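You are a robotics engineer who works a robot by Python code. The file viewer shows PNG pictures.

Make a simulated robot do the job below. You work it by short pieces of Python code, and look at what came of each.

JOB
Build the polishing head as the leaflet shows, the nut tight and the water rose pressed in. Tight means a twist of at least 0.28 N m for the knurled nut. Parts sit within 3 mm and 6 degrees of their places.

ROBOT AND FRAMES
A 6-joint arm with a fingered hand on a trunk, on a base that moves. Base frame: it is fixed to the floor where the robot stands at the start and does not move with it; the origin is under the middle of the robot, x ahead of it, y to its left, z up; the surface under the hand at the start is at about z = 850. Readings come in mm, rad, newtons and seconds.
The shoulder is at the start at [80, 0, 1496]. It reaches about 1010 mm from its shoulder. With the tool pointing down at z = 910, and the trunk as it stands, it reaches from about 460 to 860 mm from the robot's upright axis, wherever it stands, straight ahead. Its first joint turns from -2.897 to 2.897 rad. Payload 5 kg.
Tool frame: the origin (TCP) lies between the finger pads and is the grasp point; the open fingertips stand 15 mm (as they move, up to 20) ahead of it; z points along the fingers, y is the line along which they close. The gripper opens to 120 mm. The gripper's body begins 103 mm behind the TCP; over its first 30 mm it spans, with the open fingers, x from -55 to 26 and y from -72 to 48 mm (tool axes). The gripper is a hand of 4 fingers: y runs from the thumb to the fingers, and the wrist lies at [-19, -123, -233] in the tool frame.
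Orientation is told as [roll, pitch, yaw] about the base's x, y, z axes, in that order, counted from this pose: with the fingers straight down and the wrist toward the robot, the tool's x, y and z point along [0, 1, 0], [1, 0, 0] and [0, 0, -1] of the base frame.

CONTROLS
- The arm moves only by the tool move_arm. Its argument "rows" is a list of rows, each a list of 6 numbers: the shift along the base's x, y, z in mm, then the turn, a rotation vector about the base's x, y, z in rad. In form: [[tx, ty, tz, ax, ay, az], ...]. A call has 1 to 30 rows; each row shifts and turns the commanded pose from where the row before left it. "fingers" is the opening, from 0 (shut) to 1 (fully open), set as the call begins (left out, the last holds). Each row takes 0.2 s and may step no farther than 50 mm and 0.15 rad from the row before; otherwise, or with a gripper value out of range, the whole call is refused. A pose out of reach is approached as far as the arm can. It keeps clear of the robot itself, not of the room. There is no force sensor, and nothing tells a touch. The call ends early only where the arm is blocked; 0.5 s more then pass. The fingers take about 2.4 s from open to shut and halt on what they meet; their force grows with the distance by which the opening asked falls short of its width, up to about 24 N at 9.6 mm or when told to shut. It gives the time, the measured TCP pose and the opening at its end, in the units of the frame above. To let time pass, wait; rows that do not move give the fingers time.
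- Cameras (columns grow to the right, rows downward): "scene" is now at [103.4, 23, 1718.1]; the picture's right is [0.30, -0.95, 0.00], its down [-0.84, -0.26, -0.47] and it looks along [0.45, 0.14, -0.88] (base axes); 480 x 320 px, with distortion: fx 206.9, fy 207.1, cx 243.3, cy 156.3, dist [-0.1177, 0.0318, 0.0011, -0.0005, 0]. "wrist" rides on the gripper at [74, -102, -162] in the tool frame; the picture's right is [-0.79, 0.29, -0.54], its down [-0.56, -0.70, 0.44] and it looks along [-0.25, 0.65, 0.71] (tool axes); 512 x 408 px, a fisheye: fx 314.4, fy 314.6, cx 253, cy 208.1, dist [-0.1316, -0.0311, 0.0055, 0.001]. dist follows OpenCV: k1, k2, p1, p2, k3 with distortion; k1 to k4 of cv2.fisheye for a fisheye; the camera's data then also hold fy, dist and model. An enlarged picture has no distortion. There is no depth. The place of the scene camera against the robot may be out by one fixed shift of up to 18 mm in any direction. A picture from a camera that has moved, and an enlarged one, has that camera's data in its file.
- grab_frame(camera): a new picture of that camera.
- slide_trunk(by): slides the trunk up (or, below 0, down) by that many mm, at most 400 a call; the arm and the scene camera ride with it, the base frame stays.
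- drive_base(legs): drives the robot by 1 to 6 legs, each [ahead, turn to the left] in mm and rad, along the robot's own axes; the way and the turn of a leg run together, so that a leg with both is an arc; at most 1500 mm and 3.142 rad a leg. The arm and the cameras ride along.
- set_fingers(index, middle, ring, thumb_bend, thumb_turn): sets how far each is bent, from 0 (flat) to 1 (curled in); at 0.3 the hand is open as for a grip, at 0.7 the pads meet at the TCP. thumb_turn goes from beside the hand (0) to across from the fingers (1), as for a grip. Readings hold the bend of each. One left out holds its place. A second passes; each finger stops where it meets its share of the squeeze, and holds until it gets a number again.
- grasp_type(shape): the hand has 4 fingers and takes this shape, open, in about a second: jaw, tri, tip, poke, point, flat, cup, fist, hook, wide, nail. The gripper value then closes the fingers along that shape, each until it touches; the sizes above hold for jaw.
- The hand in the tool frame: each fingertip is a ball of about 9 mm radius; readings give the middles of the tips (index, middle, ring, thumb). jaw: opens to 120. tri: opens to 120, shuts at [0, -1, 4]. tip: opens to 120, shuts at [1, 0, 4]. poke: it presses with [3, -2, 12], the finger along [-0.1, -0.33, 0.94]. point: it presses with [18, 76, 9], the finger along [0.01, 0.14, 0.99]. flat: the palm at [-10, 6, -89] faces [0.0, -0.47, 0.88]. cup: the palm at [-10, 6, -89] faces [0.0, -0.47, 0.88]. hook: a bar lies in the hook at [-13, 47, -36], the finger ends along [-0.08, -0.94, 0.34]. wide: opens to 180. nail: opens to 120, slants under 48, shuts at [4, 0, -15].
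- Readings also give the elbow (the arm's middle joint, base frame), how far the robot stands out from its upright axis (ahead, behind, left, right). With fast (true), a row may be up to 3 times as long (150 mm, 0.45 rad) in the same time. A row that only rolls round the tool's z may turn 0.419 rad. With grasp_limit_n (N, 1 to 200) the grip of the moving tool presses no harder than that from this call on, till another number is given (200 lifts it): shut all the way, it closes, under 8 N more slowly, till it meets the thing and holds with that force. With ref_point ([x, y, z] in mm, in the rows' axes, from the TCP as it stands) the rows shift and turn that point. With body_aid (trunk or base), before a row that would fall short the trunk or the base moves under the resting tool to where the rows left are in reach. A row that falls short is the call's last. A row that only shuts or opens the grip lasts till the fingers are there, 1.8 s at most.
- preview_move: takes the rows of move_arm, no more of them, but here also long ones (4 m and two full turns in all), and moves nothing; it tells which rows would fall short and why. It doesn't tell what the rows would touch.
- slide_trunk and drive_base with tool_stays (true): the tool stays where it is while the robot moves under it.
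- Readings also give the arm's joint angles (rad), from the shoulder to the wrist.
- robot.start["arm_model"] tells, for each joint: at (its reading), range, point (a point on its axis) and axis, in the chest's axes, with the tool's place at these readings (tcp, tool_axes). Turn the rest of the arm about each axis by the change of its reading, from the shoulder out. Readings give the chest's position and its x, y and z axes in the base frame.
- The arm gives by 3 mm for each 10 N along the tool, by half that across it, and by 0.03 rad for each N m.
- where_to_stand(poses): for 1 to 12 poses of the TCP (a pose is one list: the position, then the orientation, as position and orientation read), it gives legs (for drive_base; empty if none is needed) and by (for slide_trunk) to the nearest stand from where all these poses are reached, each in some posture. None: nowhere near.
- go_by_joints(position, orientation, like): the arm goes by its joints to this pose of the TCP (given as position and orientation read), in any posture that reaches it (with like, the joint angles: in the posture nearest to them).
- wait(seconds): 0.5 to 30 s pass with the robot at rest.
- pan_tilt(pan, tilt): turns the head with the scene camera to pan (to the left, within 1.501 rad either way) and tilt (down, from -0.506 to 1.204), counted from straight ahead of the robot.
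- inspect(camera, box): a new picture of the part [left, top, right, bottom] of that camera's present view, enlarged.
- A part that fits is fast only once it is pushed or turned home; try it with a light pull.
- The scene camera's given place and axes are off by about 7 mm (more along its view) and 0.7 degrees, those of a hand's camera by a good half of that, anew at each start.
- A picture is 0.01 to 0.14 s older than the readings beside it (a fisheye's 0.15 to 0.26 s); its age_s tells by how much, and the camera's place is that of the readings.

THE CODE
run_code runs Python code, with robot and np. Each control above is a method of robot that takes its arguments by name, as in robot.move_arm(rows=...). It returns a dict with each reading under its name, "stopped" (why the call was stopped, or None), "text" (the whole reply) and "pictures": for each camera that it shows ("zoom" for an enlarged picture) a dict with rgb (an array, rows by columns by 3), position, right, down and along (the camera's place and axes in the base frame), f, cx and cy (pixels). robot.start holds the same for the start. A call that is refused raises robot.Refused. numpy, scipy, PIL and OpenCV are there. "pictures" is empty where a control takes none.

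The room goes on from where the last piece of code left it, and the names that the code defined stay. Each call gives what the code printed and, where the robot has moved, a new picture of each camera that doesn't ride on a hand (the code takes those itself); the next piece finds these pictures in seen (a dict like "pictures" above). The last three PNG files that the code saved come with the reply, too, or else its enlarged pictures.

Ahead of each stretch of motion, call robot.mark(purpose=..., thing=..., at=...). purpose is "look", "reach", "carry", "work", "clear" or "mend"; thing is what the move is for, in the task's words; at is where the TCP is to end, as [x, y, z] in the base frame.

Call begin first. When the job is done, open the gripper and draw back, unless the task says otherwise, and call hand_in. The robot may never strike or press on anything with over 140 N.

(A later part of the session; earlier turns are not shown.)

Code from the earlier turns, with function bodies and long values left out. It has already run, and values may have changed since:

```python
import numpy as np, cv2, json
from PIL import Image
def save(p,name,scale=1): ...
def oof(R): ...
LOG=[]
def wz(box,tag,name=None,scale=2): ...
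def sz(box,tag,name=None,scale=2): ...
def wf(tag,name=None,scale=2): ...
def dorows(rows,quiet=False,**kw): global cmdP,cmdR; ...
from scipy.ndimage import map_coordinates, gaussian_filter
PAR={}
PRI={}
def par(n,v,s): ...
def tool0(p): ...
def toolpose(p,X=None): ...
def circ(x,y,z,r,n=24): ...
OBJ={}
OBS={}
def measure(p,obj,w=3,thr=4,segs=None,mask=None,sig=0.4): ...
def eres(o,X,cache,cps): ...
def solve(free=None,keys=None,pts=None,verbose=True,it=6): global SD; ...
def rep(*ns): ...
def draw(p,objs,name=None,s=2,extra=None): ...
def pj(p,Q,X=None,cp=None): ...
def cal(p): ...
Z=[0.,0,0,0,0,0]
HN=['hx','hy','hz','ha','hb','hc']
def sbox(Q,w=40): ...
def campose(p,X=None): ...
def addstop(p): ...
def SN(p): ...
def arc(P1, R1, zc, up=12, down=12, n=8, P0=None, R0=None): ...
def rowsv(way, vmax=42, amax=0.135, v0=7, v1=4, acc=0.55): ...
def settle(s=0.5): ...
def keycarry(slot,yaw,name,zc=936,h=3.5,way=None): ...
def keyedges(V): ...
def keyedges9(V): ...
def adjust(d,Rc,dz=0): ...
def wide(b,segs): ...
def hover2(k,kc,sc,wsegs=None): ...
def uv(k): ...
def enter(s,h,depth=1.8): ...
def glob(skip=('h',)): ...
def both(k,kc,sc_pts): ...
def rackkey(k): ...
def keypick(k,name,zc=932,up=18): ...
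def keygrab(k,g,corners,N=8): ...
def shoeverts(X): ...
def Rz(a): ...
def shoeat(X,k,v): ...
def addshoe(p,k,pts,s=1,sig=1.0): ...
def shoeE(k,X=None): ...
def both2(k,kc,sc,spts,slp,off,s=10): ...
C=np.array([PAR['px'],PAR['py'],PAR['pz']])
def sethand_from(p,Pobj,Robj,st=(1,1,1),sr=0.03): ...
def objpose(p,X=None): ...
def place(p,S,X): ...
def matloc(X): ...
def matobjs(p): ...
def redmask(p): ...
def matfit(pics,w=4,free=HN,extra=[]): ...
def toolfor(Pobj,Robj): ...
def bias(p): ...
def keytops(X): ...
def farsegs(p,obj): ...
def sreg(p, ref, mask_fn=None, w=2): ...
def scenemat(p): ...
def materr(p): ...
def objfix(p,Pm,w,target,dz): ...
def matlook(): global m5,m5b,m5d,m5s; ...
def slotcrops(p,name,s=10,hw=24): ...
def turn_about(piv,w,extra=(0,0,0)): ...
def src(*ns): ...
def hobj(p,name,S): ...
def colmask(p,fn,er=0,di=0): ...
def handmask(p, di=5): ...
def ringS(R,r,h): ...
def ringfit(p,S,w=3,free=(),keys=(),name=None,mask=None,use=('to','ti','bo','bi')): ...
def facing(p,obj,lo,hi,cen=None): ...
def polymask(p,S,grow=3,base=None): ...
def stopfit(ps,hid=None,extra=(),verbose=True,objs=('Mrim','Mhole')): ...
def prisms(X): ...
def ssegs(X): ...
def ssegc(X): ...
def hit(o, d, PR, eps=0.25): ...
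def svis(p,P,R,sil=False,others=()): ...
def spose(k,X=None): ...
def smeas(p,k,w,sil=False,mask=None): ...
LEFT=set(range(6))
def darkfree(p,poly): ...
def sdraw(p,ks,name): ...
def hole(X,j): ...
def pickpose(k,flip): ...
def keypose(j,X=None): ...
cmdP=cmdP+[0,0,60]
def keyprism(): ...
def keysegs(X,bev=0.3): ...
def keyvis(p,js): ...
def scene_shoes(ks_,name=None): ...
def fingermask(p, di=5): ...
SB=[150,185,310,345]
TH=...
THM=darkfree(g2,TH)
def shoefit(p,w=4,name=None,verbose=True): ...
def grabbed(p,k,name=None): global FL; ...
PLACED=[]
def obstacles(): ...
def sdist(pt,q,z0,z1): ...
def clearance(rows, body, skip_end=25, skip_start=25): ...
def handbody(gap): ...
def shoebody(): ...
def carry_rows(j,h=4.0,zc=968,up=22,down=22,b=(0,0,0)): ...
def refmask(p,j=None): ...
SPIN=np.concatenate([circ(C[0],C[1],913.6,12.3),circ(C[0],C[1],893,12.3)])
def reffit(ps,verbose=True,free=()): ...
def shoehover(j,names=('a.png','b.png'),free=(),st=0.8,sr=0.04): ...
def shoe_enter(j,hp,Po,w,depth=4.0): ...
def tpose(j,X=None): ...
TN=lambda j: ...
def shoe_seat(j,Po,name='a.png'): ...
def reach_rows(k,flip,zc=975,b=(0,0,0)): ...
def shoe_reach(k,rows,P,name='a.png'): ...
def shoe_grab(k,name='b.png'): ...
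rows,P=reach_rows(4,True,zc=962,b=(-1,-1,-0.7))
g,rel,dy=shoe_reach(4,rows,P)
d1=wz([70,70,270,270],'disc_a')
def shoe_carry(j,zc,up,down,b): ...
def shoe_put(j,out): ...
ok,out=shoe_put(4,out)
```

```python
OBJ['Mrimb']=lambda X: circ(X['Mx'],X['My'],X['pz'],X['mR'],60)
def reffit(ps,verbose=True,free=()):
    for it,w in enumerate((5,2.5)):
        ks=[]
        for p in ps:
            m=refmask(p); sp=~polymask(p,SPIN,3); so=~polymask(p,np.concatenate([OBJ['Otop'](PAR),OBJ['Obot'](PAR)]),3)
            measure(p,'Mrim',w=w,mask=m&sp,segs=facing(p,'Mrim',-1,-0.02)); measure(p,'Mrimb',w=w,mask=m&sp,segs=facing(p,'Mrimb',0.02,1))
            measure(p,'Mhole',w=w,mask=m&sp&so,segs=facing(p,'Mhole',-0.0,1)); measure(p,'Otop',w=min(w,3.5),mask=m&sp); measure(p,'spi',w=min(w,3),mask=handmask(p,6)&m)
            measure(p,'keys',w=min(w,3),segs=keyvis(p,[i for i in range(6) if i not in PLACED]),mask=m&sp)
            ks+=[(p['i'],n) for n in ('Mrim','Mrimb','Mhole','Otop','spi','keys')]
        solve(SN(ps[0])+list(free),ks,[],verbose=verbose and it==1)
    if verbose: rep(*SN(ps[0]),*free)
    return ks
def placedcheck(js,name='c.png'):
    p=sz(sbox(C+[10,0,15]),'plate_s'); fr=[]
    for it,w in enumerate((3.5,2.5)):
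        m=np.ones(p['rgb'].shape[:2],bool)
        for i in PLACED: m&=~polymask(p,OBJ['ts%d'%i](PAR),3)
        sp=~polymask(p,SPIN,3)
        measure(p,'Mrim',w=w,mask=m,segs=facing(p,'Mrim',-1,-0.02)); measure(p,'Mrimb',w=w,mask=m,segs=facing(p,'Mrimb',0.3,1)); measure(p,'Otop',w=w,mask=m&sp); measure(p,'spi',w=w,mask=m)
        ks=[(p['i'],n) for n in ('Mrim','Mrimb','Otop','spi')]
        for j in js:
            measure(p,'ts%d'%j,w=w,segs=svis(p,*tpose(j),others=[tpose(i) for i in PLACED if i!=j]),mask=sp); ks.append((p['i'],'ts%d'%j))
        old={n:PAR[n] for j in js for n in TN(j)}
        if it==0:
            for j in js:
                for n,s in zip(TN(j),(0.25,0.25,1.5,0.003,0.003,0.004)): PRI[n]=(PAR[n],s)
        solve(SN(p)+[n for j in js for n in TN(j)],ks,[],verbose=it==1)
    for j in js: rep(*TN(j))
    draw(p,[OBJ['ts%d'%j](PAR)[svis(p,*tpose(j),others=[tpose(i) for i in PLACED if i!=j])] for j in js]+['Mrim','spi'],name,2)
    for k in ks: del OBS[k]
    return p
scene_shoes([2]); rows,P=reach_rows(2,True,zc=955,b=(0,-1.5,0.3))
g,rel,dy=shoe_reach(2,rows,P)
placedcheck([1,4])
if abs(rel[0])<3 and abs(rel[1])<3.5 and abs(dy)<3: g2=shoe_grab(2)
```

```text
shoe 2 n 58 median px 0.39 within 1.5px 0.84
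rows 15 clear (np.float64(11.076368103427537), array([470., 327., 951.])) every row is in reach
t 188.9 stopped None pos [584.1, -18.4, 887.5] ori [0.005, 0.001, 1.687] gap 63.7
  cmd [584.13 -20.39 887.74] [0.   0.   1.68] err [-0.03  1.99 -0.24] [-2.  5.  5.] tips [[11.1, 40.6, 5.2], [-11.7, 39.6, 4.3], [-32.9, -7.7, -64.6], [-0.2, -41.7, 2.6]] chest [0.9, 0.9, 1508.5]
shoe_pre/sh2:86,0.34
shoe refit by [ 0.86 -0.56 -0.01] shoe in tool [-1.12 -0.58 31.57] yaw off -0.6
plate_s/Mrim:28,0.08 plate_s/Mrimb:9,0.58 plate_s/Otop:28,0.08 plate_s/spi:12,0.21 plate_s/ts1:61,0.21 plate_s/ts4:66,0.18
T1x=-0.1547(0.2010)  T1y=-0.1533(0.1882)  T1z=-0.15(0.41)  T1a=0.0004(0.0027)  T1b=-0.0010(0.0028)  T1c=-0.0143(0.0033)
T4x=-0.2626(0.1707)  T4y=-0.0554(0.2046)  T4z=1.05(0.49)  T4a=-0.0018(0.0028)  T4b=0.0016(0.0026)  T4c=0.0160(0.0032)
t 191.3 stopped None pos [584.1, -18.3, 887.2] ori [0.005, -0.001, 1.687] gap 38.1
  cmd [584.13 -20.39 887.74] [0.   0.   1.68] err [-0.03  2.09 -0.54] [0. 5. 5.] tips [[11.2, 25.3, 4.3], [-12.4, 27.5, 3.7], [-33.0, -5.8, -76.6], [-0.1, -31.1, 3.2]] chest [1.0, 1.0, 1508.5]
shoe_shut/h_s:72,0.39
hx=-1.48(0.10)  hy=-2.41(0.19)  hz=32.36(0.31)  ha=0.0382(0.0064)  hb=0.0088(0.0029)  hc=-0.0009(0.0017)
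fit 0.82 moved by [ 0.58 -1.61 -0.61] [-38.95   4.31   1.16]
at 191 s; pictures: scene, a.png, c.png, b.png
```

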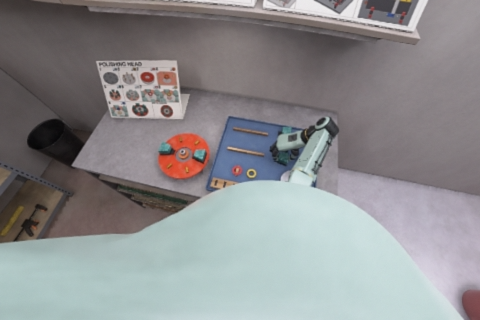

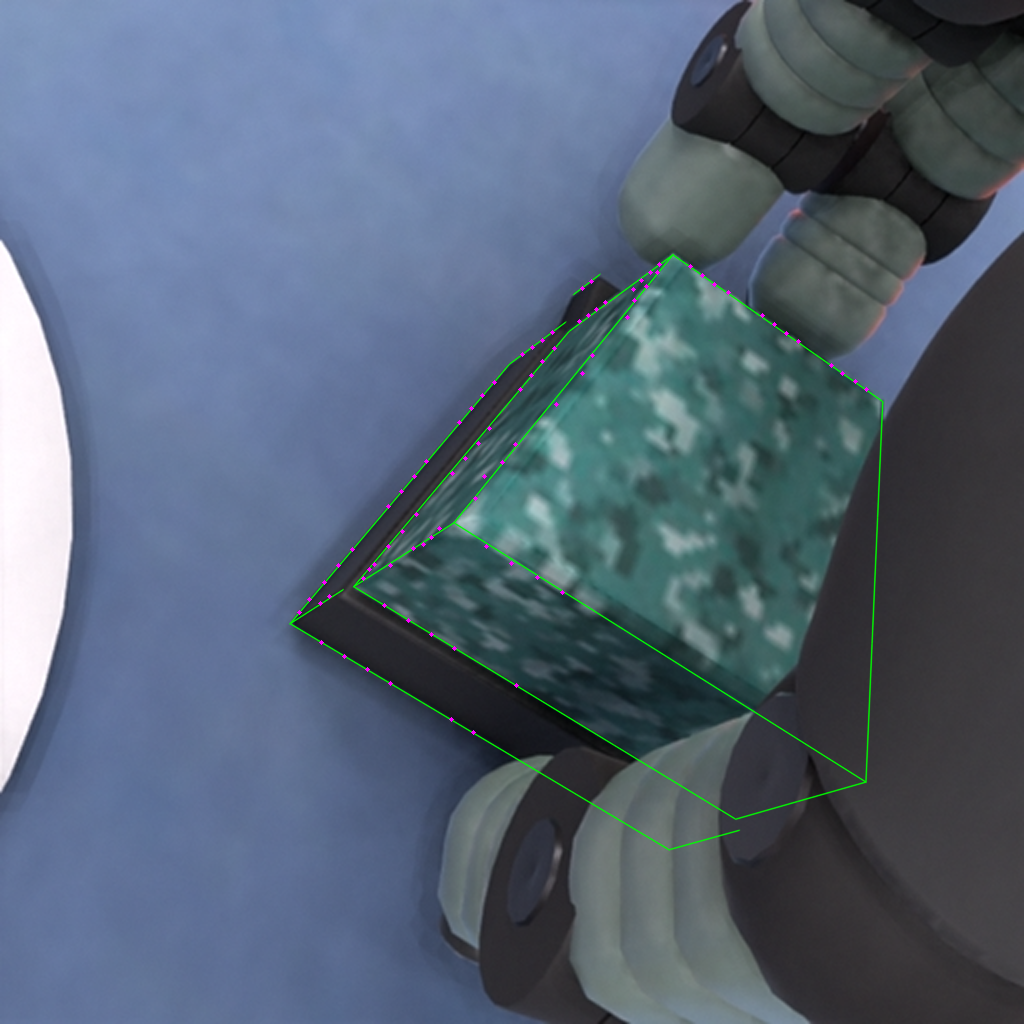

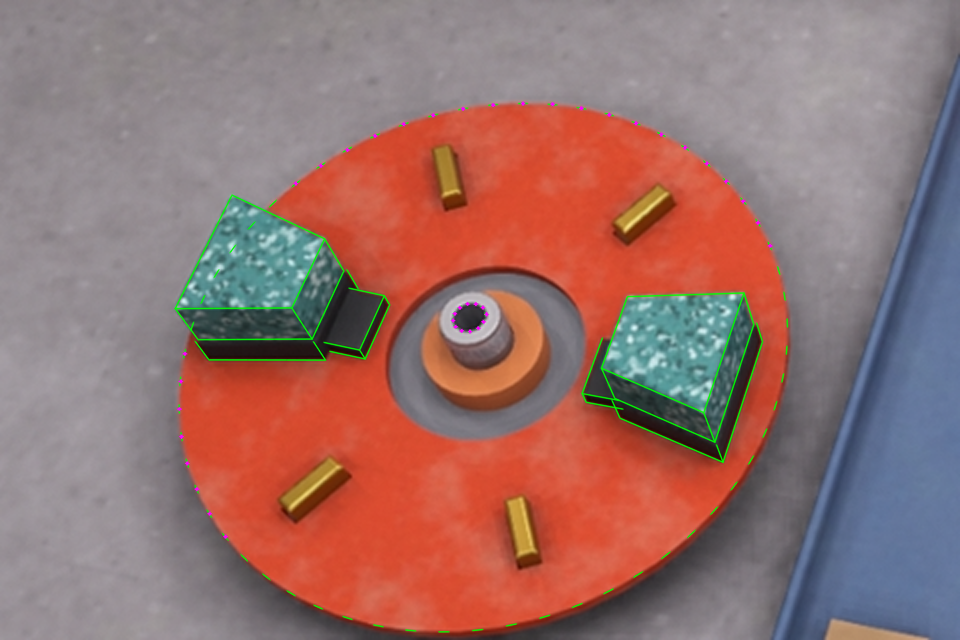

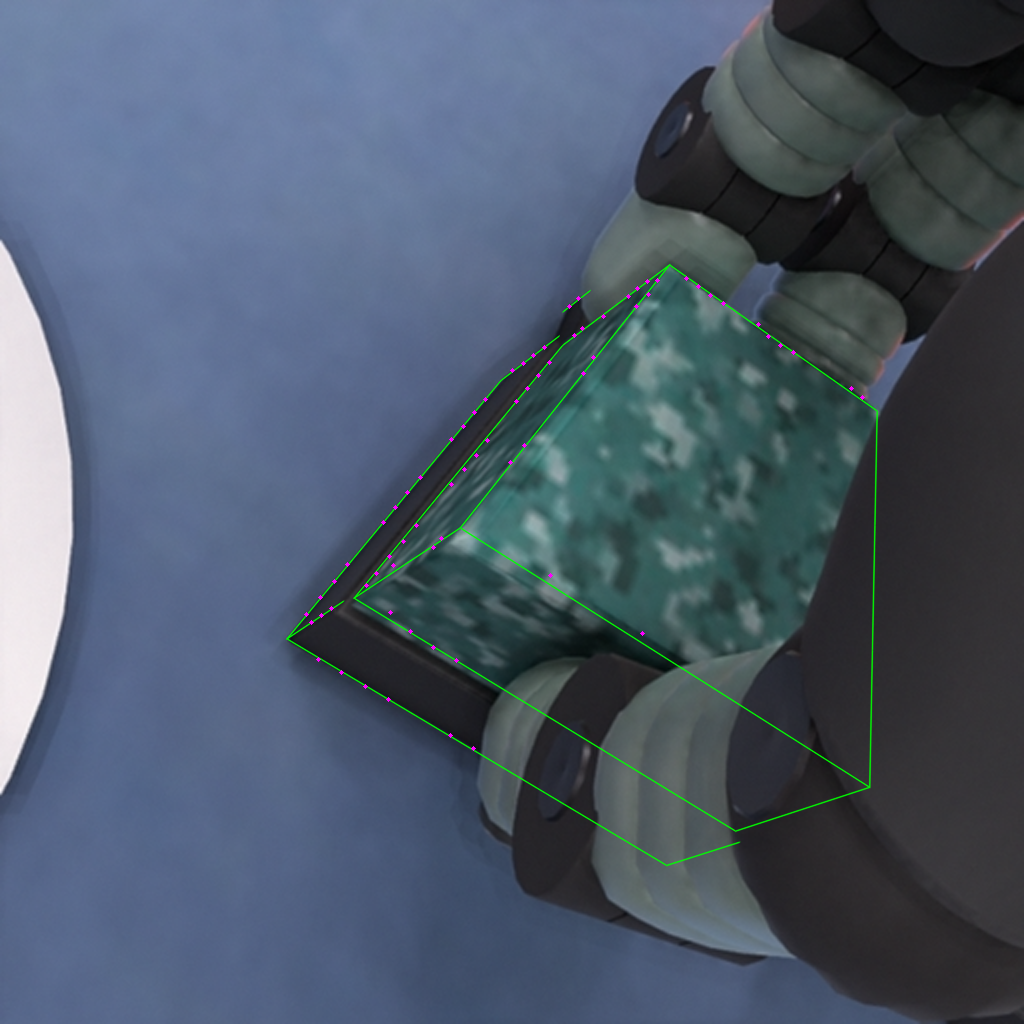

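```python
def gray(p):
    if 'hp' not in p:
        g=np.log(p['rgb'].astype(np.float32).mean(2)+12); p['hp']=gaussian_filter(g,0.8)-gaussian_filter(g,5)
    return p['hp']
def texref(p,P,R,mask):
    # speckle points on the stone, in the shoe's frame
    q,z0,z1=prisms(PAR)[1]; c=cal(p); cp=campose(p)[0]; o=R.T@(cp-P); out=[]
    faces=[(np.array([0,0,1.]),z1,np.c_[q,np.full(4,z1)])]
    for i in range(4):
        e=q[(i+1)%4]-q[i]; n=np.array([e[1],-e[0],0])/np.linalg.norm(e); a,b=q[i],q[(i+1)%4]
        faces.append((n,n[:2]@a,np.array([[*a,z0],[*b,z0],[*b,z1],[*a,z1]])))
    for n,dd,V in faces:
        if n@o-dd<25: continue
        m=polymask(p,V@R.T+P,-6)&mask
        if m.sum()<50: continue
        f=cv2.goodFeaturesToTrack(gray(p),30,0.05,9,mask=m.astype(np.uint8),blockSize=7)
        for u_,v_ in ([] if f is None else f[:,0]):
            d=R.T@(campose(p)[1]@np.array([(u_-p['cx'])/c['f'],(v_-p['cy'])/c['f'],1])); t=(dd-n@o)/(n@d)
            out.append((o+t*d,cv2.getRectSubPix(gray(p),(13,13),(float(u_),float(v_)))))
    return out
def textrack(p,posef,mask,w=8):
    P,R=posef(PAR); out=[]
    for Q,T in TEX:
        q=pj(p,R@Q+P)[0]
        if not(20<q[0]<492 and 20<q[1]<492) or not mask[int(q[1]),int(q[0])]: continue
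        B=cv2.getRectSubPix(gray(p),(13+2*w,13+2*w),(float(q[0]),float(q[1]))); m=cv2.matchTemplate(B,T,cv2.TM_CCOEFF_NORMED); j,i=np.unravel_index(m.argmax(),m.shape)
        if m.max()<0.85 or not(0<i<2*w and 0<j<2*w): continue
        sx=0.5*(m[j,i-1]-m[j,i+1])/(m[j,i-1]-2*m[j,i]+m[j,i+1]); sy=0.5*(m[j-1,i]-m[j+1,i])/(m[j-1,i]-2*m[j,i]+m[j+1,i])
        out.append((p,lambda X,Q=Q:posef(X)[1]@Q+posef(X)[0],q+[i-w+sx,j-w+sy],0.5))
    return out
def prune(pts,lim=1.0): return [t for t in pts if np.linalg.norm(pj(t[0],t[1](PAR))[0]-t[2])<lim]
THM2=cv2.erode(THM.astype(np.uint8),np.ones((15,15),np.uint8))>0
def shoefit(p,w=4,name=None,verbose=True):
    S=ssegc(PAR); pts=textrack(p,lambda X:objpose(p,X),THM2,w=max(3,int(w)+3)); n0=len(pts)
    if n0>8:
        solve(HN,[],pts,verbose=False,it=3); pts=prune(pts,1.5); w=2.5
    for it in range(2):
        hobj(p,'h_s',S); measure(p,'h_s',w=w if it==0 else 2.5,segs=svis(p,*objpose(p)),mask=THM)
        solve(HN,[(p['i'],'h_s')],pts,verbose=False,it=4); pts=prune(pts,1.0)
    if name:
        im=draw(p,[OBJ['h_s'](PAR)[svis(p,*objpose(p))]],None,2)
        for q in OBS[(p['i'],'h_s')]['uv']: cv2.circle(im,tuple(int(v) for v in np.round((q+0.5)*2-0.5)),2,(255,0,255),-1)
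        for t in pts: cv2.circle(im,tuple(int(v) for v in np.round((t[2]+0.5)*2-0.5)),3,(255,255,0),-1)
        Image.fromarray(im).save(name)
    e=np.abs(eres(OBS[(p['i'],'h_s')],PAR,{},{})); del OBS[(p['i'],'h_s')]
    if verbose: print('speckles',len(pts),'of',n0,'edge px',np.median(e).round(2)); rep(*HN)
    return np.mean(e<1.0)
_grabbed=grabbed
def shoe_grab(k,gpre,name='b.png'):
    global TEX
    TEX=texref(gpre,*spose(k),THM2)
    dorows([Z],quiet=True,fingers=0.0,grasp_limit_n=15); settle(0.5)
    p=wz(SB,'shoe_shut'); grabbed(p,k,name); LEFT.discard(k); return p
TEX=texref(g,*spose(2),THM2); print(len(TEX)); grabbed(g2,2,'a.png')
```

```text
48
speckles 46 of 46 edge px 0.4
hx=-1.35(0.07)  hy=-2.35(0.11)  hz=31.45(0.13)  ha=-0.0008(0.0016)  hb=0.0016(0.0013)  hc=-0.0059(0.0009)
fit 0.78 moved by [ 0.45 -1.56  0.3 ] [0.63 1.71 5.86]
at 191 s; pictures: a.png
```

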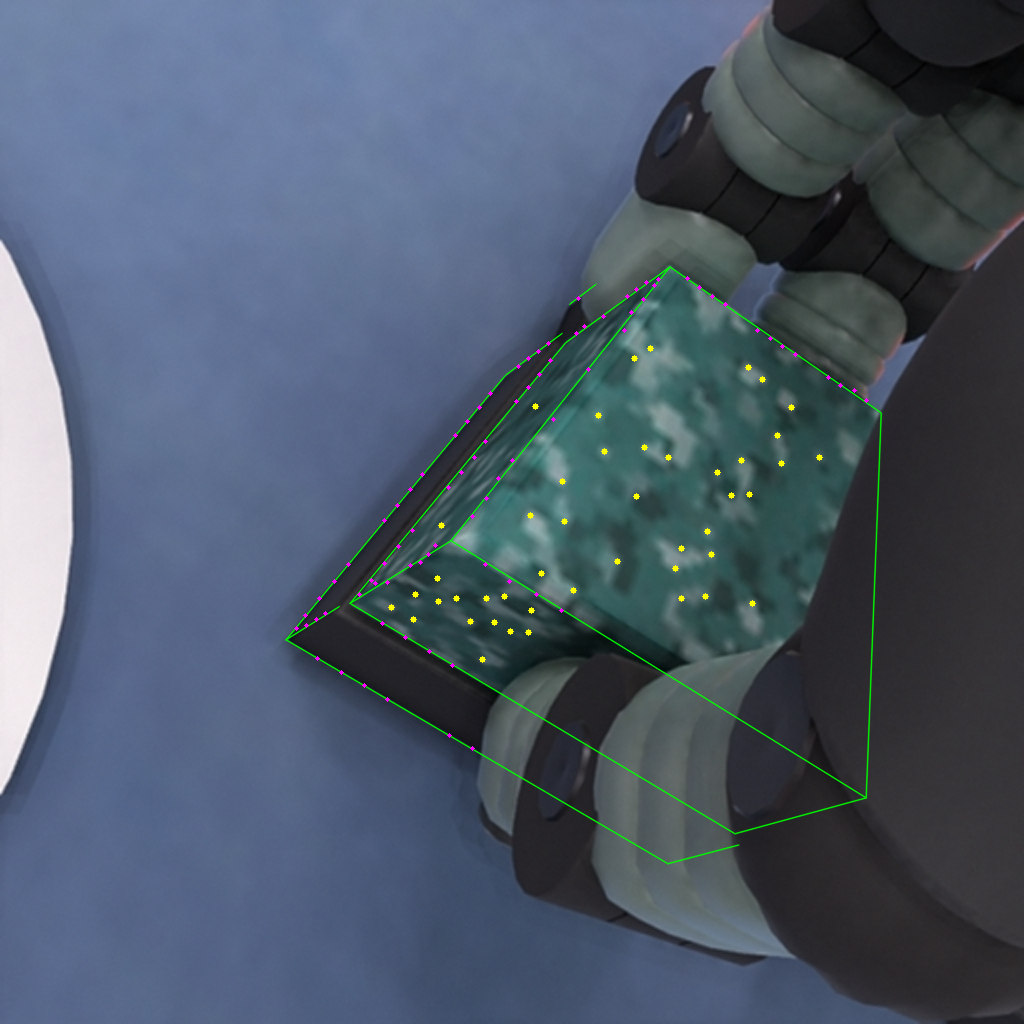

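```python
def shoe_seat(j,Po,name='a.png'):
    Q,Rk=keypose(j); dz=Po[2]-Q[2]+0.9
    dorows([[0,0,-dz*0.6,0,0,0],[0,0,-dz*0.4,0,0,0]],quiet=True)
    robot.mark(purpose='clear',thing='shoe',at=[float(cmdP[0]),float(cmdP[1]),float(cmdP[2]+34)])
    dorows([Z],quiet=True,fingers=0.53); settle()
    p=wz(SB,'shoe_open'); pf=wz([90,100,390,400],'shoe_openw'); ks=reffit([p,pf],verbose=False)
    for k in ks: del OBS[k]
    m=darkfree(p,[(x-12 if x<700 else x,y) for x,y in TH])
    pts=textrack(p,lambda X:tpose(j,X),THM2,w=10); solve(TN(j),[],pts,verbose=False); pts=prune(pts,1.2)
    for w in (3,2.5):
        measure(p,'ts%d'%j,w=w,segs=svis(p,*tpose(j)),mask=m); solve(TN(j),[(p['i'],'ts%d'%j)],pts,verbose=False)
    print('speckles',len(pts)); rep(*TN(j)); draw(p,[OBJ['ts%d'%j](PAR)[svis(p,*tpose(j))],'Mrim','Mhole'],name,2); del OBS[(p['i'],'ts%d'%j)]
    PLACED.append(j)
    return abs(PAR['T%dz'%j])<1.5
out=shoe_carry(3,972,30,24,(-0.5,-1.2,0))
```

```text
[390.9 379.2 930.1] 17 (np.float64(10.329957522090625), array([410., 339., 967.])) every row is in reach
t 195.7 stopped None pos [392.7, 380.3, 930.4] ori [0.005, 0.004, 0.628] gap 37.8
  cmd [390.39 378.01 930.06] [0.   0.   0.62] err [2.31 2.29 0.34] [-1.  4.  8.] tips [[11.2, 25.3, 4.3], [-12.3, 26.9, 4.8], [-34.1, -5.1, -77.3], [-0.7, -31.6, 2.6]] chest [1.1, 1.1, 1508.5]
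speckles 44 of 45 edge px 0.55
hx=-1.55(0.07)  hy=-2.53(0.11)  hz=31.72(0.14)  ha=0.0052(0.0017)  hb=0.0089(0.0013)  hc=-0.0157(0.0009)
shoe_hover/Mrimb:16,0.36 shoe_hover/Mhole:8,0.04 shoe_hover/Otop:12,0.21 shoe_hover/keys:10,1.02 shoe_hoverw/Mrim:11,0.20 shoe_hoverw/Mrimb:12,0.43 shoe_hoverw/Mhole:8,0.27 shoe_hoverw/Otop:13,0.28 shoe_hoverw/keys:11,0.28
s195.7x=-1.27(0.07)  s195.7y=-0.30(0.08)  s195.7z=0.35(0.15)  s195.7a=0.0019(0.0012)  s195.7b=0.0022(0.0010)  s195.7c=-0.0070(0.0009)
fit 0.74 shoe - seat (u,v,z) [ 0.07  0.34 13.96] world [ 0.14 -0.32] turn mrad (u,v,z) [-11.  -9.   9.]
at 196 s; pictures: scene, a.png, b.png
```

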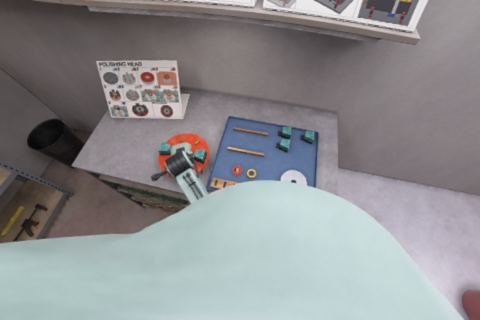

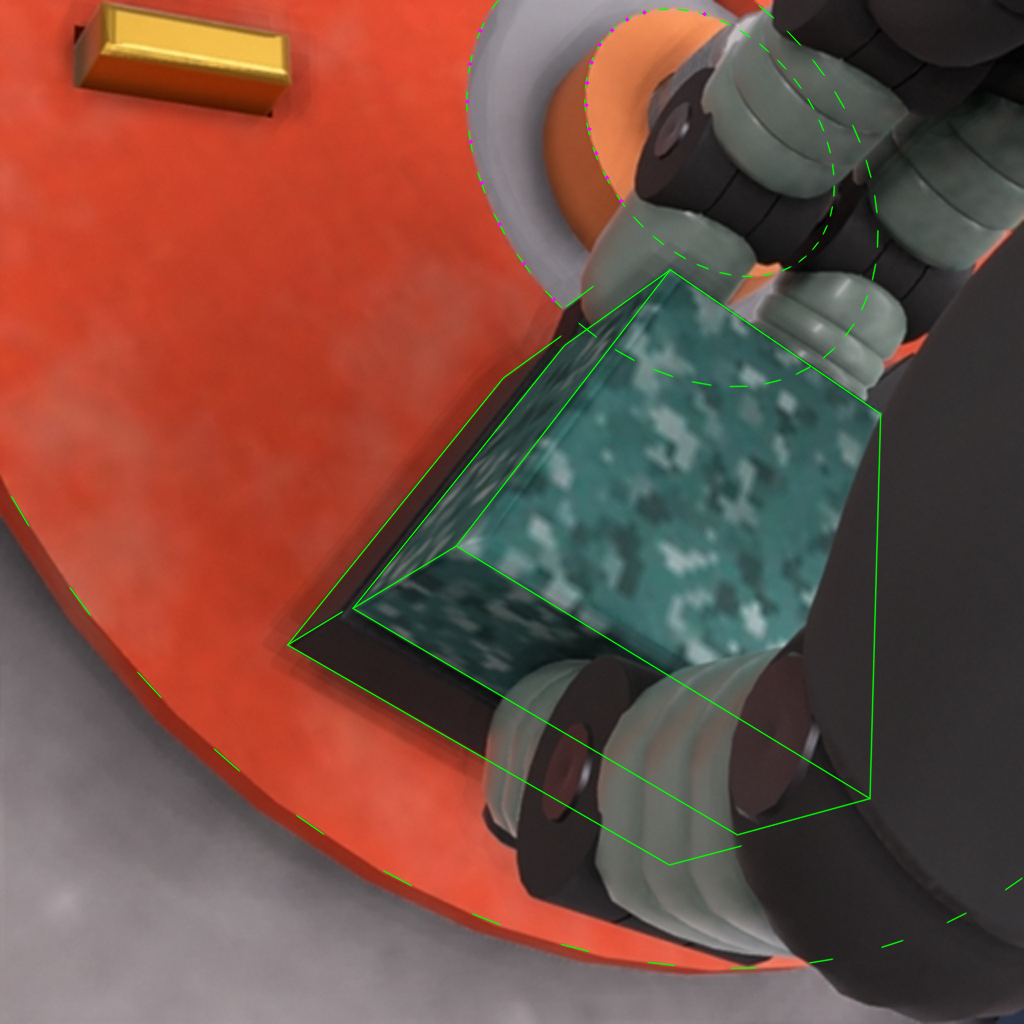

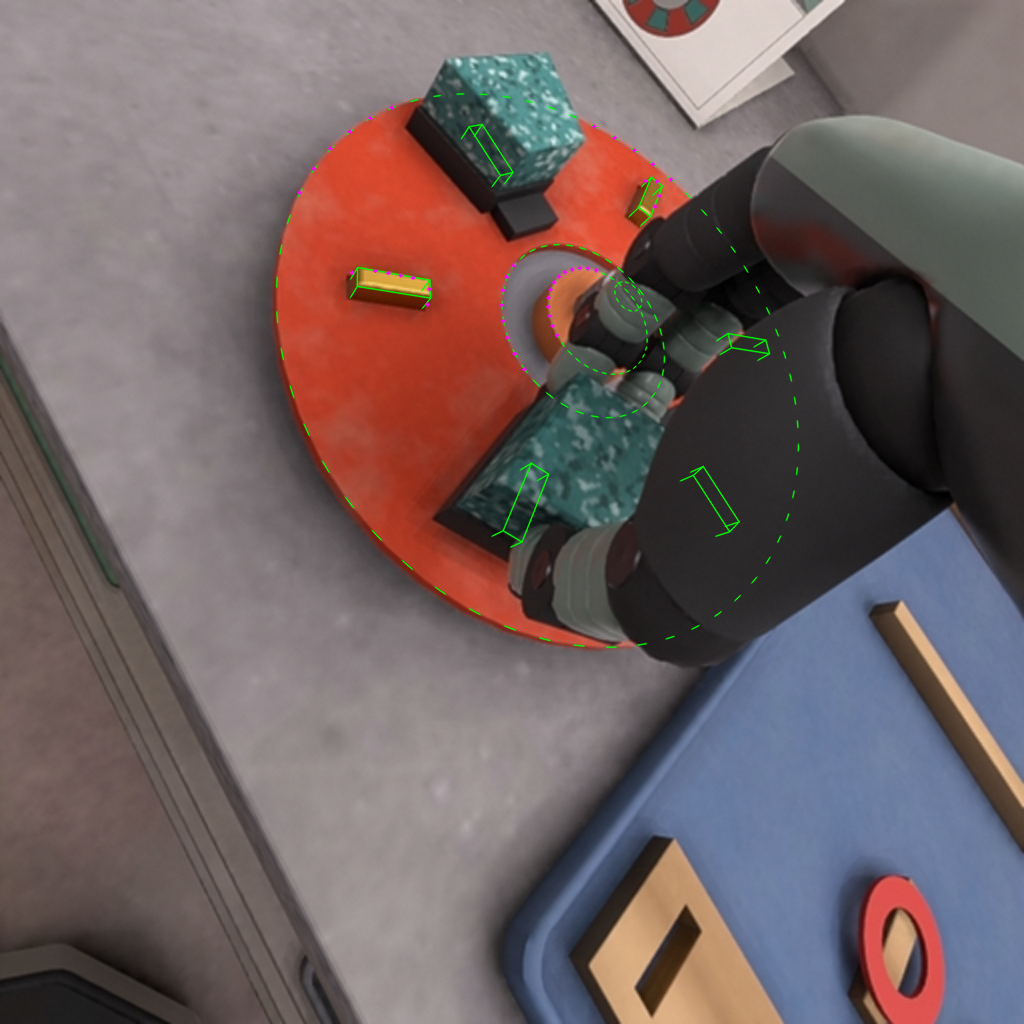

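```python
ok,out=shoe_put(3,out); print(ok)
if ok: scene_shoes([1]); rows,P=reach_rows(1,True,zc=972,b=(0,-1.8,0.3))
```

```text
t 197.6 stopped None pos [391.7, 381.9, 920.9] ori [-0.001, -0.011, 0.61] gap 37.8
  cmd [389.83 378.32 921.41] [-0.   -0.01  0.61] err [ 1.87  3.58 -0.51] [ 2.  2. -2.] tips [[11.2, 25.3, 4.3], [-11.4, 27.6, 4.0], [-34.1, -5.1, -77.3], [0.4, -31.2, 2.7]] chest [1.1, 1.2, 1508.5]
speckles 46 of 46 edge px 0.53
hx=-1.25(0.07)  hy=-2.60(0.11)  hz=31.80(0.13)  ha=0.0037(0.0016)  hb=0.0026(0.0013)  hc=-0.0024(0.0009)
shoe_hover/Mrimb:18,0.27 shoe_hover/Mhole:6,0.12 shoe_hover/Otop:6,0.38 shoe_hover/keys:4,1.08 shoe_hoverw/Mrim:10,0.13 shoe_hoverw/Mrimb:14,0.31 shoe_hoverw/Mhole:8,0.30 shoe_hoverw/Otop:11,0.23 shoe_hoverw/keys:11,0.53
s197.6x=-0.64(0.08)  s197.6y=-0.67(0.09)  s197.6z=0.90(0.16)  s197.6a=0.0019(0.0013)  s197.6b=-0.0002(0.0010)  s197.6c=-0.0036(0.0012)
fit 0.74 shoe - seat (u,v,z) [-0.21 -1.43  4.88] world [-0.65  1.29] turn mrad (u,v,z) [  2.   7. -17.]
in-hand change [ 0.3  -0.07  0.09 -0.   -0.01  0.01]
t 200.5 stopped None pos [389.0, 380.1, 916.4] ori [0.001, -0.011, 0.61] gap 63.0
  cmd [389.83 378.32 915.64] [-0.   -0.01  0.61] err [-0.83  1.78  0.76] [ 4.  3. -2.] tips [[11.3, 40.0, 5.2], [-11.4, 41.0, 4.6], [-32.8, -9.0, -66.3], [0.3, -42.3, 3.9]] chest [-0.2, -0.1, 1508.6]
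speckles 43
T3x=1.02(0.12)  T3y=-1.39(0.07)  T3z=1.73(0.14)  T3a=-0.0019(0.0013)  T3b=0.0013(0.0017)  T3c=-0.0199(0.0009)
False
at 201 s; pictures: scene, b.png, c.png, a.png
```

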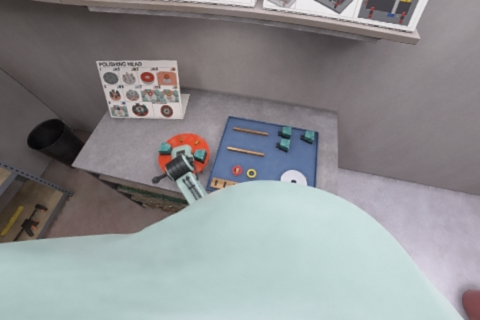

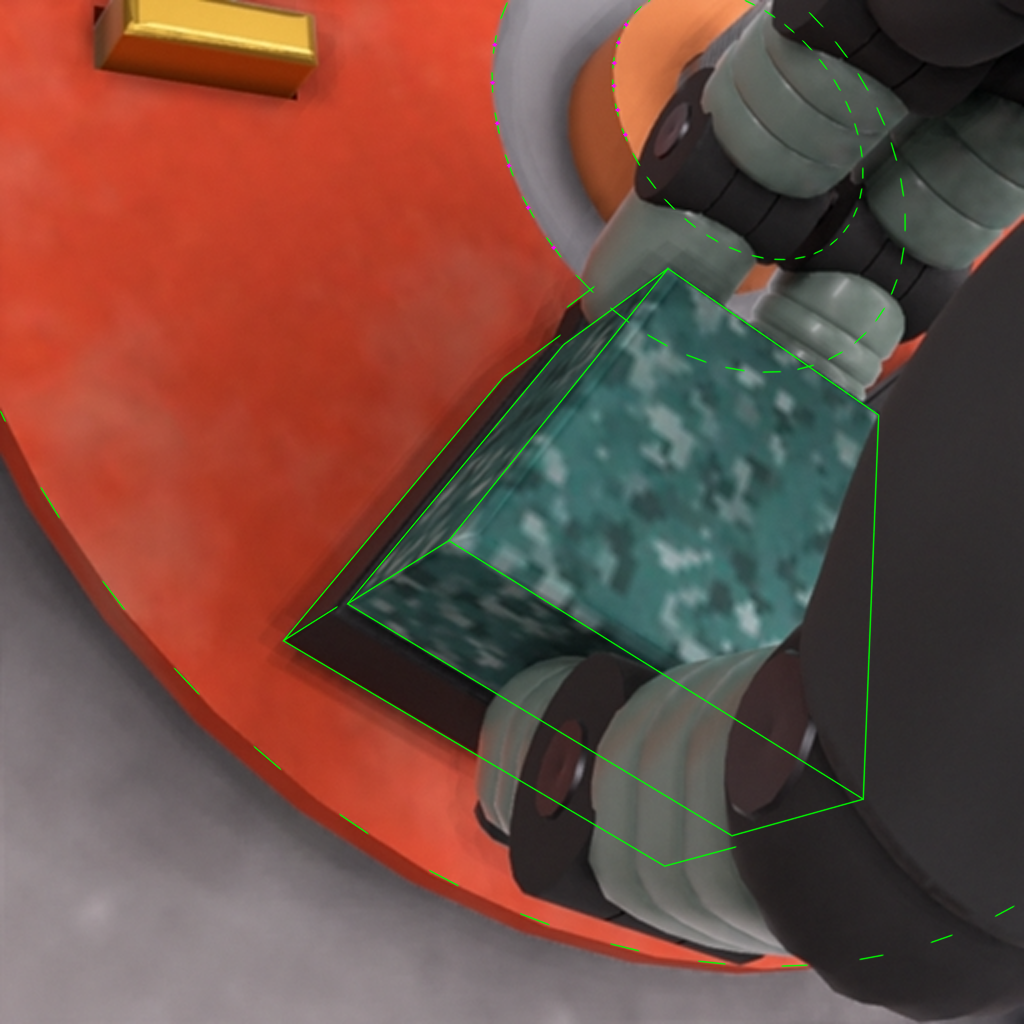

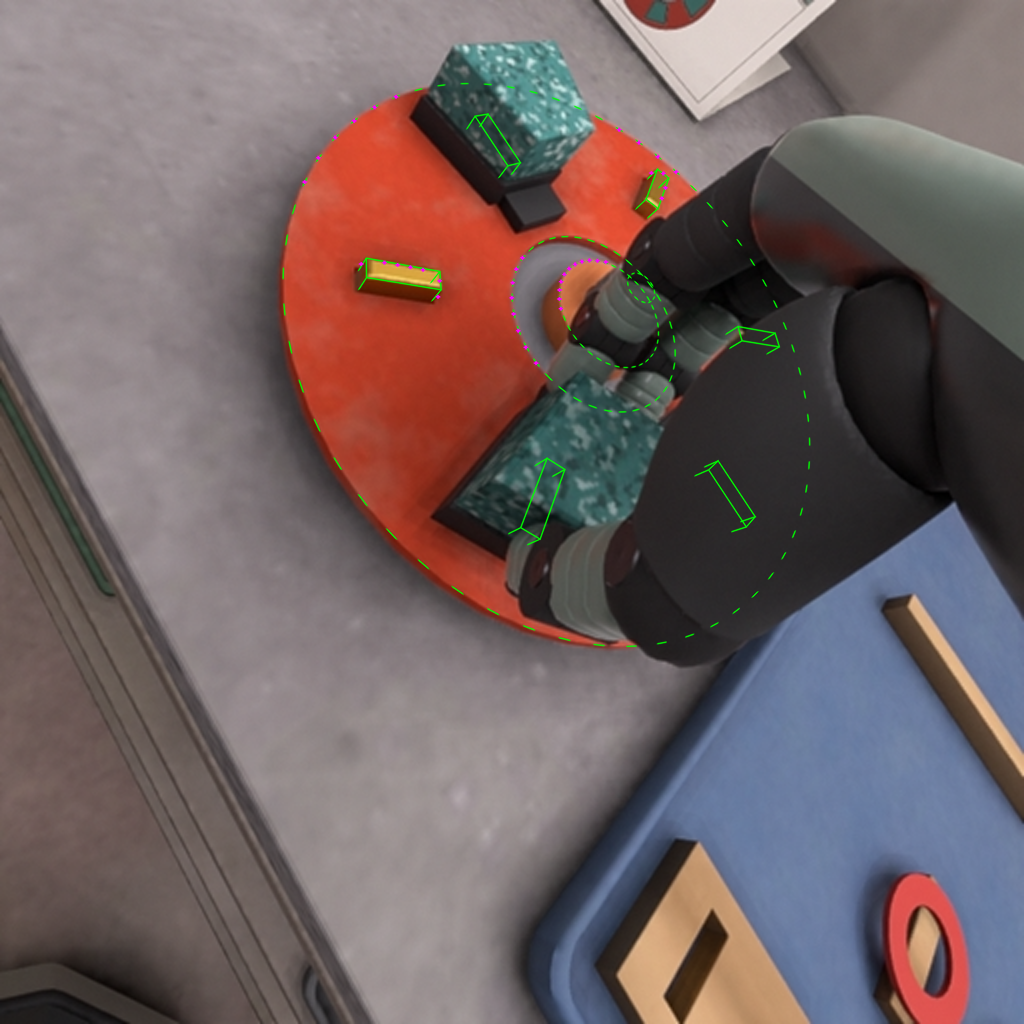

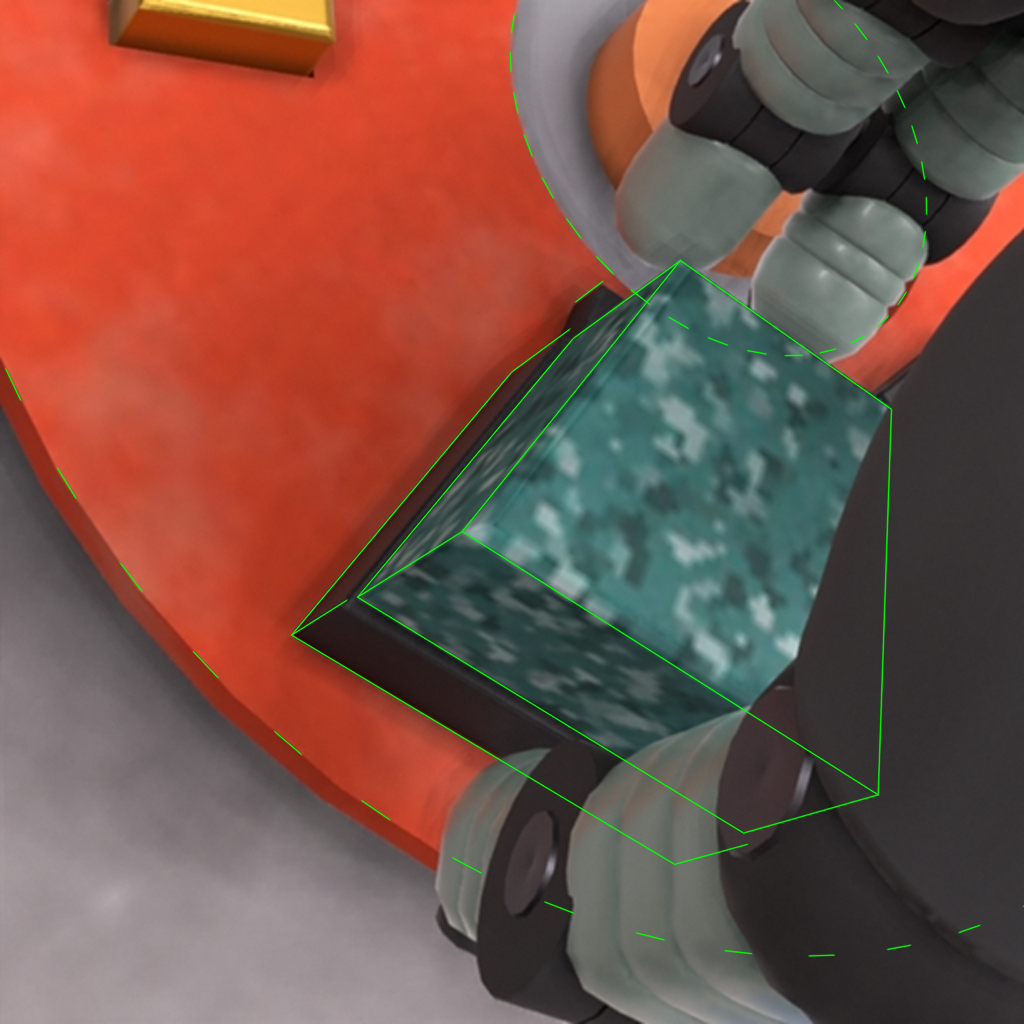

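```python
scene_shoes([1]); rows,P=reach_rows(1,True,zc=975,b=(0.3,-1.8,0.3))
g,rel,dy=shoe_reach(1,rows,P)
for j in (3,4):
    for n in TN(j)[:3]: PRI[n]=(PAR[n],1.0)
ps=sz(sbox(C+[10,0,15]),'plate_s'); save(ps,'c.png',2)
if abs(rel[0])<3 and abs(rel[1])<3.5 and abs(dy)<3: g2=shoe_grab(1,g)
```

```text
shoe 1 n 57 median px 0.38 within 1.5px 0.91
rows 18 clear (np.float64(16.673414997756534), array([394., 373., 949.])) every row is in reach
t 205.0 stopped None pos [659.9, -12.3, 888.8] ori [0.002, 0.005, 1.614] gap 63.0
  cmd [659.1  -13.83 887.74] [0.   0.   1.61] err [0.8  1.53 1.06] [-5.  2.  4.] tips [[11.3, 40.0, 5.2], [-11.4, 41.0, 4.6], [-32.8, -9.0, -66.3], [0.3, -42.3, 3.9]] chest [0.5, -0.0, 1508.2]
shoe_pre/sh1:86,0.49
shoe refit by [ 1.12 -0.5  -0.  ] shoe in tool [ 0.22 -0.49 32.57] yaw off -0.3
t 207.4 stopped None pos [659.9, -12.0, 888.8] ori [0.002, 0.004, 1.614] gap 37.9
  cmd [659.1  -13.83 887.74] [0.   0.   1.61] err [0.8  1.83 1.06] [-4.  2.  4.] tips [[11.5, 26.4, 5.2], [-10.6, 27.5, 4.1], [-32.9, -6.1, -77.5], [-0.6, -31.0, 3.0]] chest [0.4, -0.0, 1508.2]
speckles 43 of 44 edge px 0.56
hx=0.18(0.07)  hy=-2.16(0.11)  hz=32.55(0.14)  ha=0.0004(0.0016)  hb=0.0000(0.0013)  hc=-0.0247(0.0010)
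fit 0.79 moved by [ 0.18 -1.32  0.23] [-0.36  0.06 24.73]
at 207 s; pictures: scene, a.png, c.png, b.png
```

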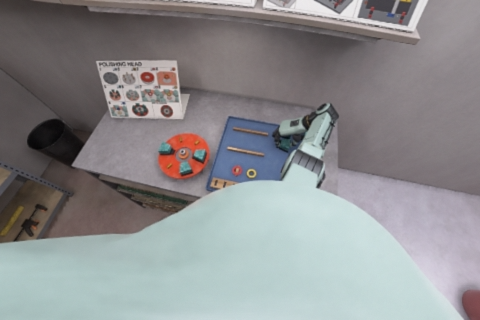

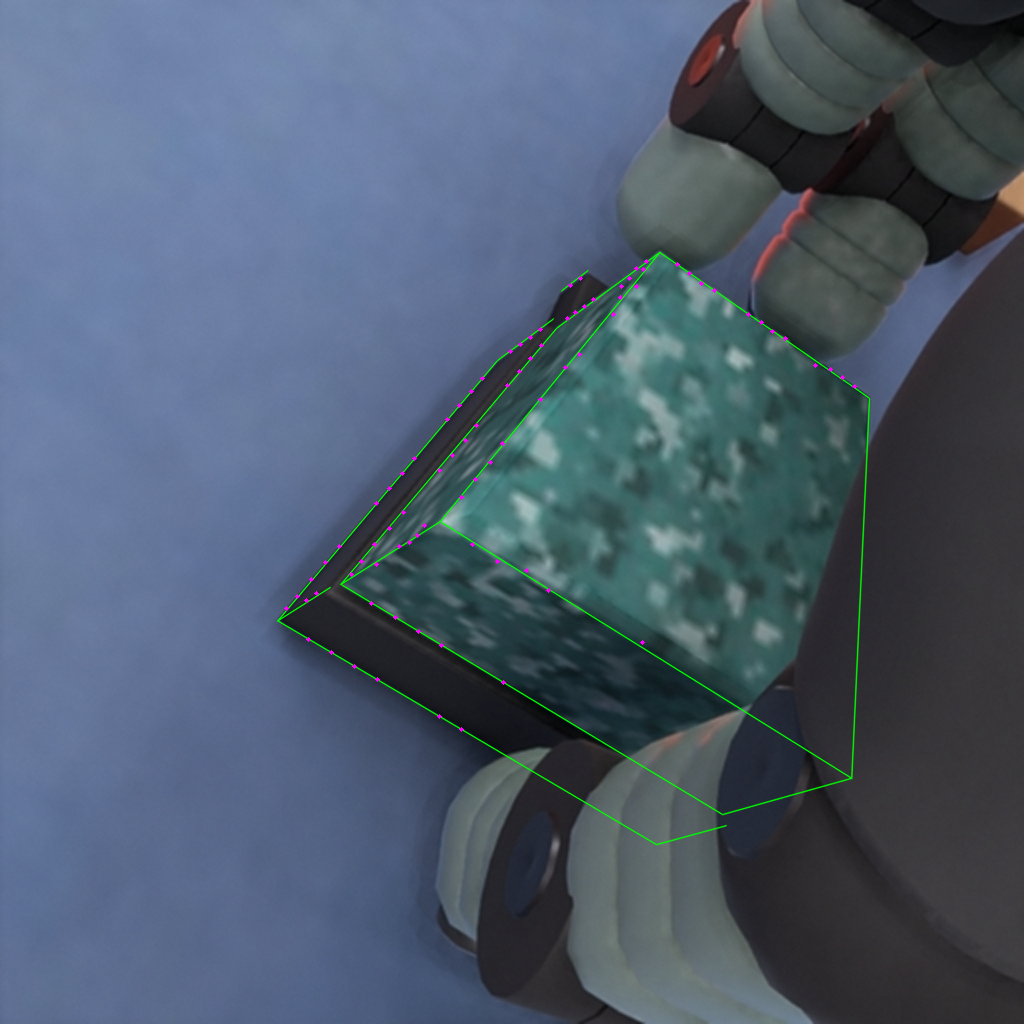

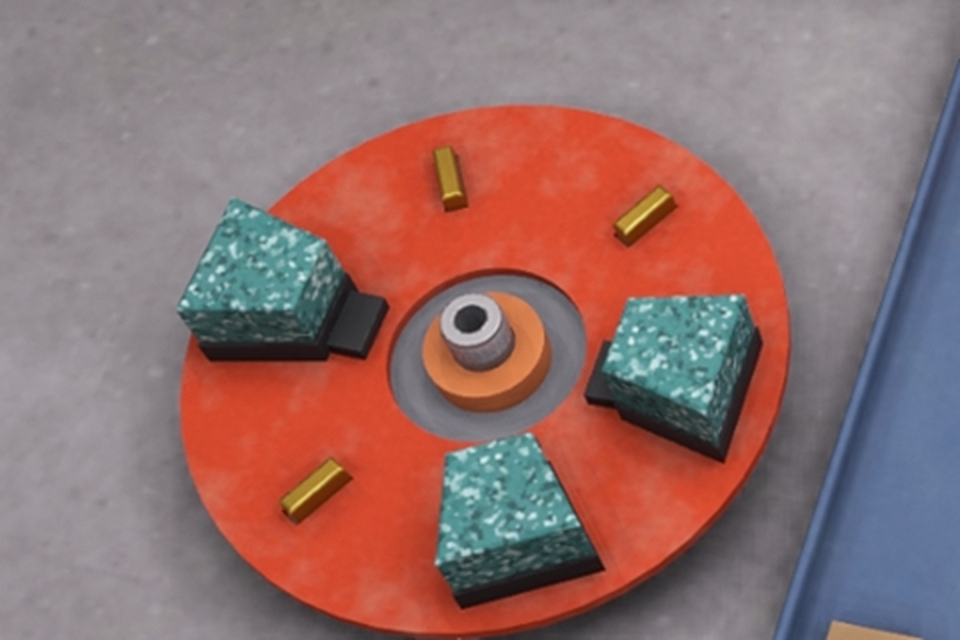

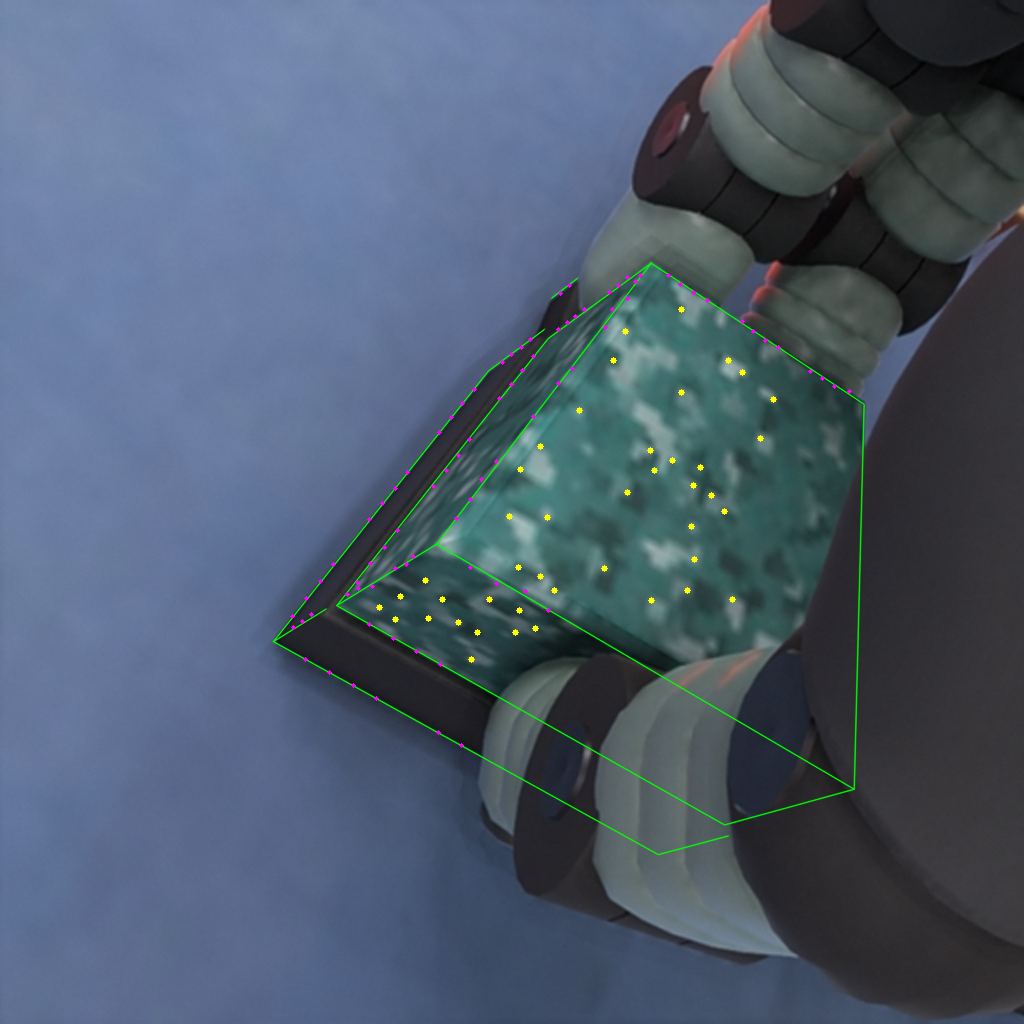

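```python
opens={}
for j,p in zip(PLACED,[p for p in LOG if p['tag']=='shoe_open']): opens[j]=p
def joint(js,ps,name='c.png'):
    for j in js:
        for n,s in zip(TN(j),(1,1,1.5,0.01,0.01,0.04)): PRI[n]=(0,s)
    for it,w in enumerate((3.5,2.5)):
        p=ps; m=np.ones(p['rgb'].shape[:2],bool)
        for i in PLACED: m&=~polymask(p,OBJ['ts%d'%i](PAR),3)
        sp=~polymask(p,SPIN,3)
        measure(p,'Mrim',w=w,mask=m,segs=facing(p,'Mrim',-1,-0.02)); measure(p,'Mrimb',w=w,mask=m,segs=facing(p,'Mrimb',0.3,1)); measure(p,'Otop',w=w,mask=m&sp); measure(p,'spi',w=w,mask=m)
        ks=[(p['i'],n) for n in ('Mrim','Mrimb','Otop','spi')]
        for j in js:
            measure(p,'ts%d'%j,w=w,segs=svis(p,*tpose(j),others=[tpose(i) for i in PLACED if i!=j]),mask=sp); ks.append((p['i'],'ts%d'%j))
            q=opens[j]; measure(q,'ts%d'%j,w=2.5,segs=svis(q,*tpose(j)),mask=darkfree(q,[(x-12 if x<700 else x,y) for x,y in TH]),sig=0.8); ks.append((q['i'],'ts%d'%j))
        solve(SN(p)+['Mx','My']+[n for j in js for n in TN(j)],ks,[],verbose=it==1)
    for j in js: rep(*TN(j))
    rep('Mx','My',*SN(p))
    draw(p,[OBJ['ts%d'%j](PAR)[svis(p,*tpose(j),others=[tpose(i) for i in PLACED if i!=j])] for j in js]+['Mrim','spi','keys'],name,2)
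    for k in ks: del OBS[k]
par('Mx',PAR['Mx'],0.5); par('My',PAR['My'],0.5)
joint([1,4,3],ps)
for j in (1,4,3): print(j,opens[j]['tcp'],toolpose(opens[j])[0],tool0(opens[j])[0])
```

```text
plate_s/Mrim:29,0.12 plate_s/Mrimb:9,0.40 plate_s/Otop:28,0.09 plate_s/spi:12,0.11 plate_s/ts1:61,0.22 shoe_open/ts1:81,0.32 plate_s/ts4:65,0.16 shoe_open/ts4:79,0.53 plate_s/ts3:66,0.19 shoe_open/ts3:77,0.73
T1x=0.03(0.29)  T1y=-0.40(0.16)  T1z=-0.25(0.46)  T1a=0.0012(0.0038)  T1b=-0.0014(0.0045)  T1c=-0.0129(0.0031)
T4x=-0.41(0.21)  T4y=0.32(0.14)  T4z=0.54(0.36)  T4a=-0.0004(0.0037)  T4b=-0.0021(0.0041)  T4c=0.0167(0.0027)
T3x=-0.13(0.21)  T3y=-0.77(0.12)  T3z=-0.10(0.32)  T3a=-0.0015(0.0037)  T3b=0.0007(0.0046)  T3c=-0.0109(0.0029)
Mx=459.74(0.12)  My=426.94(0.12)  cs205.0x=-0.38(0.36)  cs205.0y=-0.38(0.35)  cs205.0z=0.24(0.25)  cs205.0a=0.0001(0.0003)  cs205.0b=-0.0001(0.0003)  cs205.0c=-0.0005(0.0007)
1 [449.5 513.  916.8] [450.75 511.74 918.58] [450.28 512.43 917.26]
4 [465.3 344.9 916.7] [465.71 344.6  916.6 ] [464.92 344.9  916.53]
3 [389.  380.1 916.4] [389.74 379.97 916.49] [389.37 380.07 916.  ]
at 207 s; pictures: c.png
```

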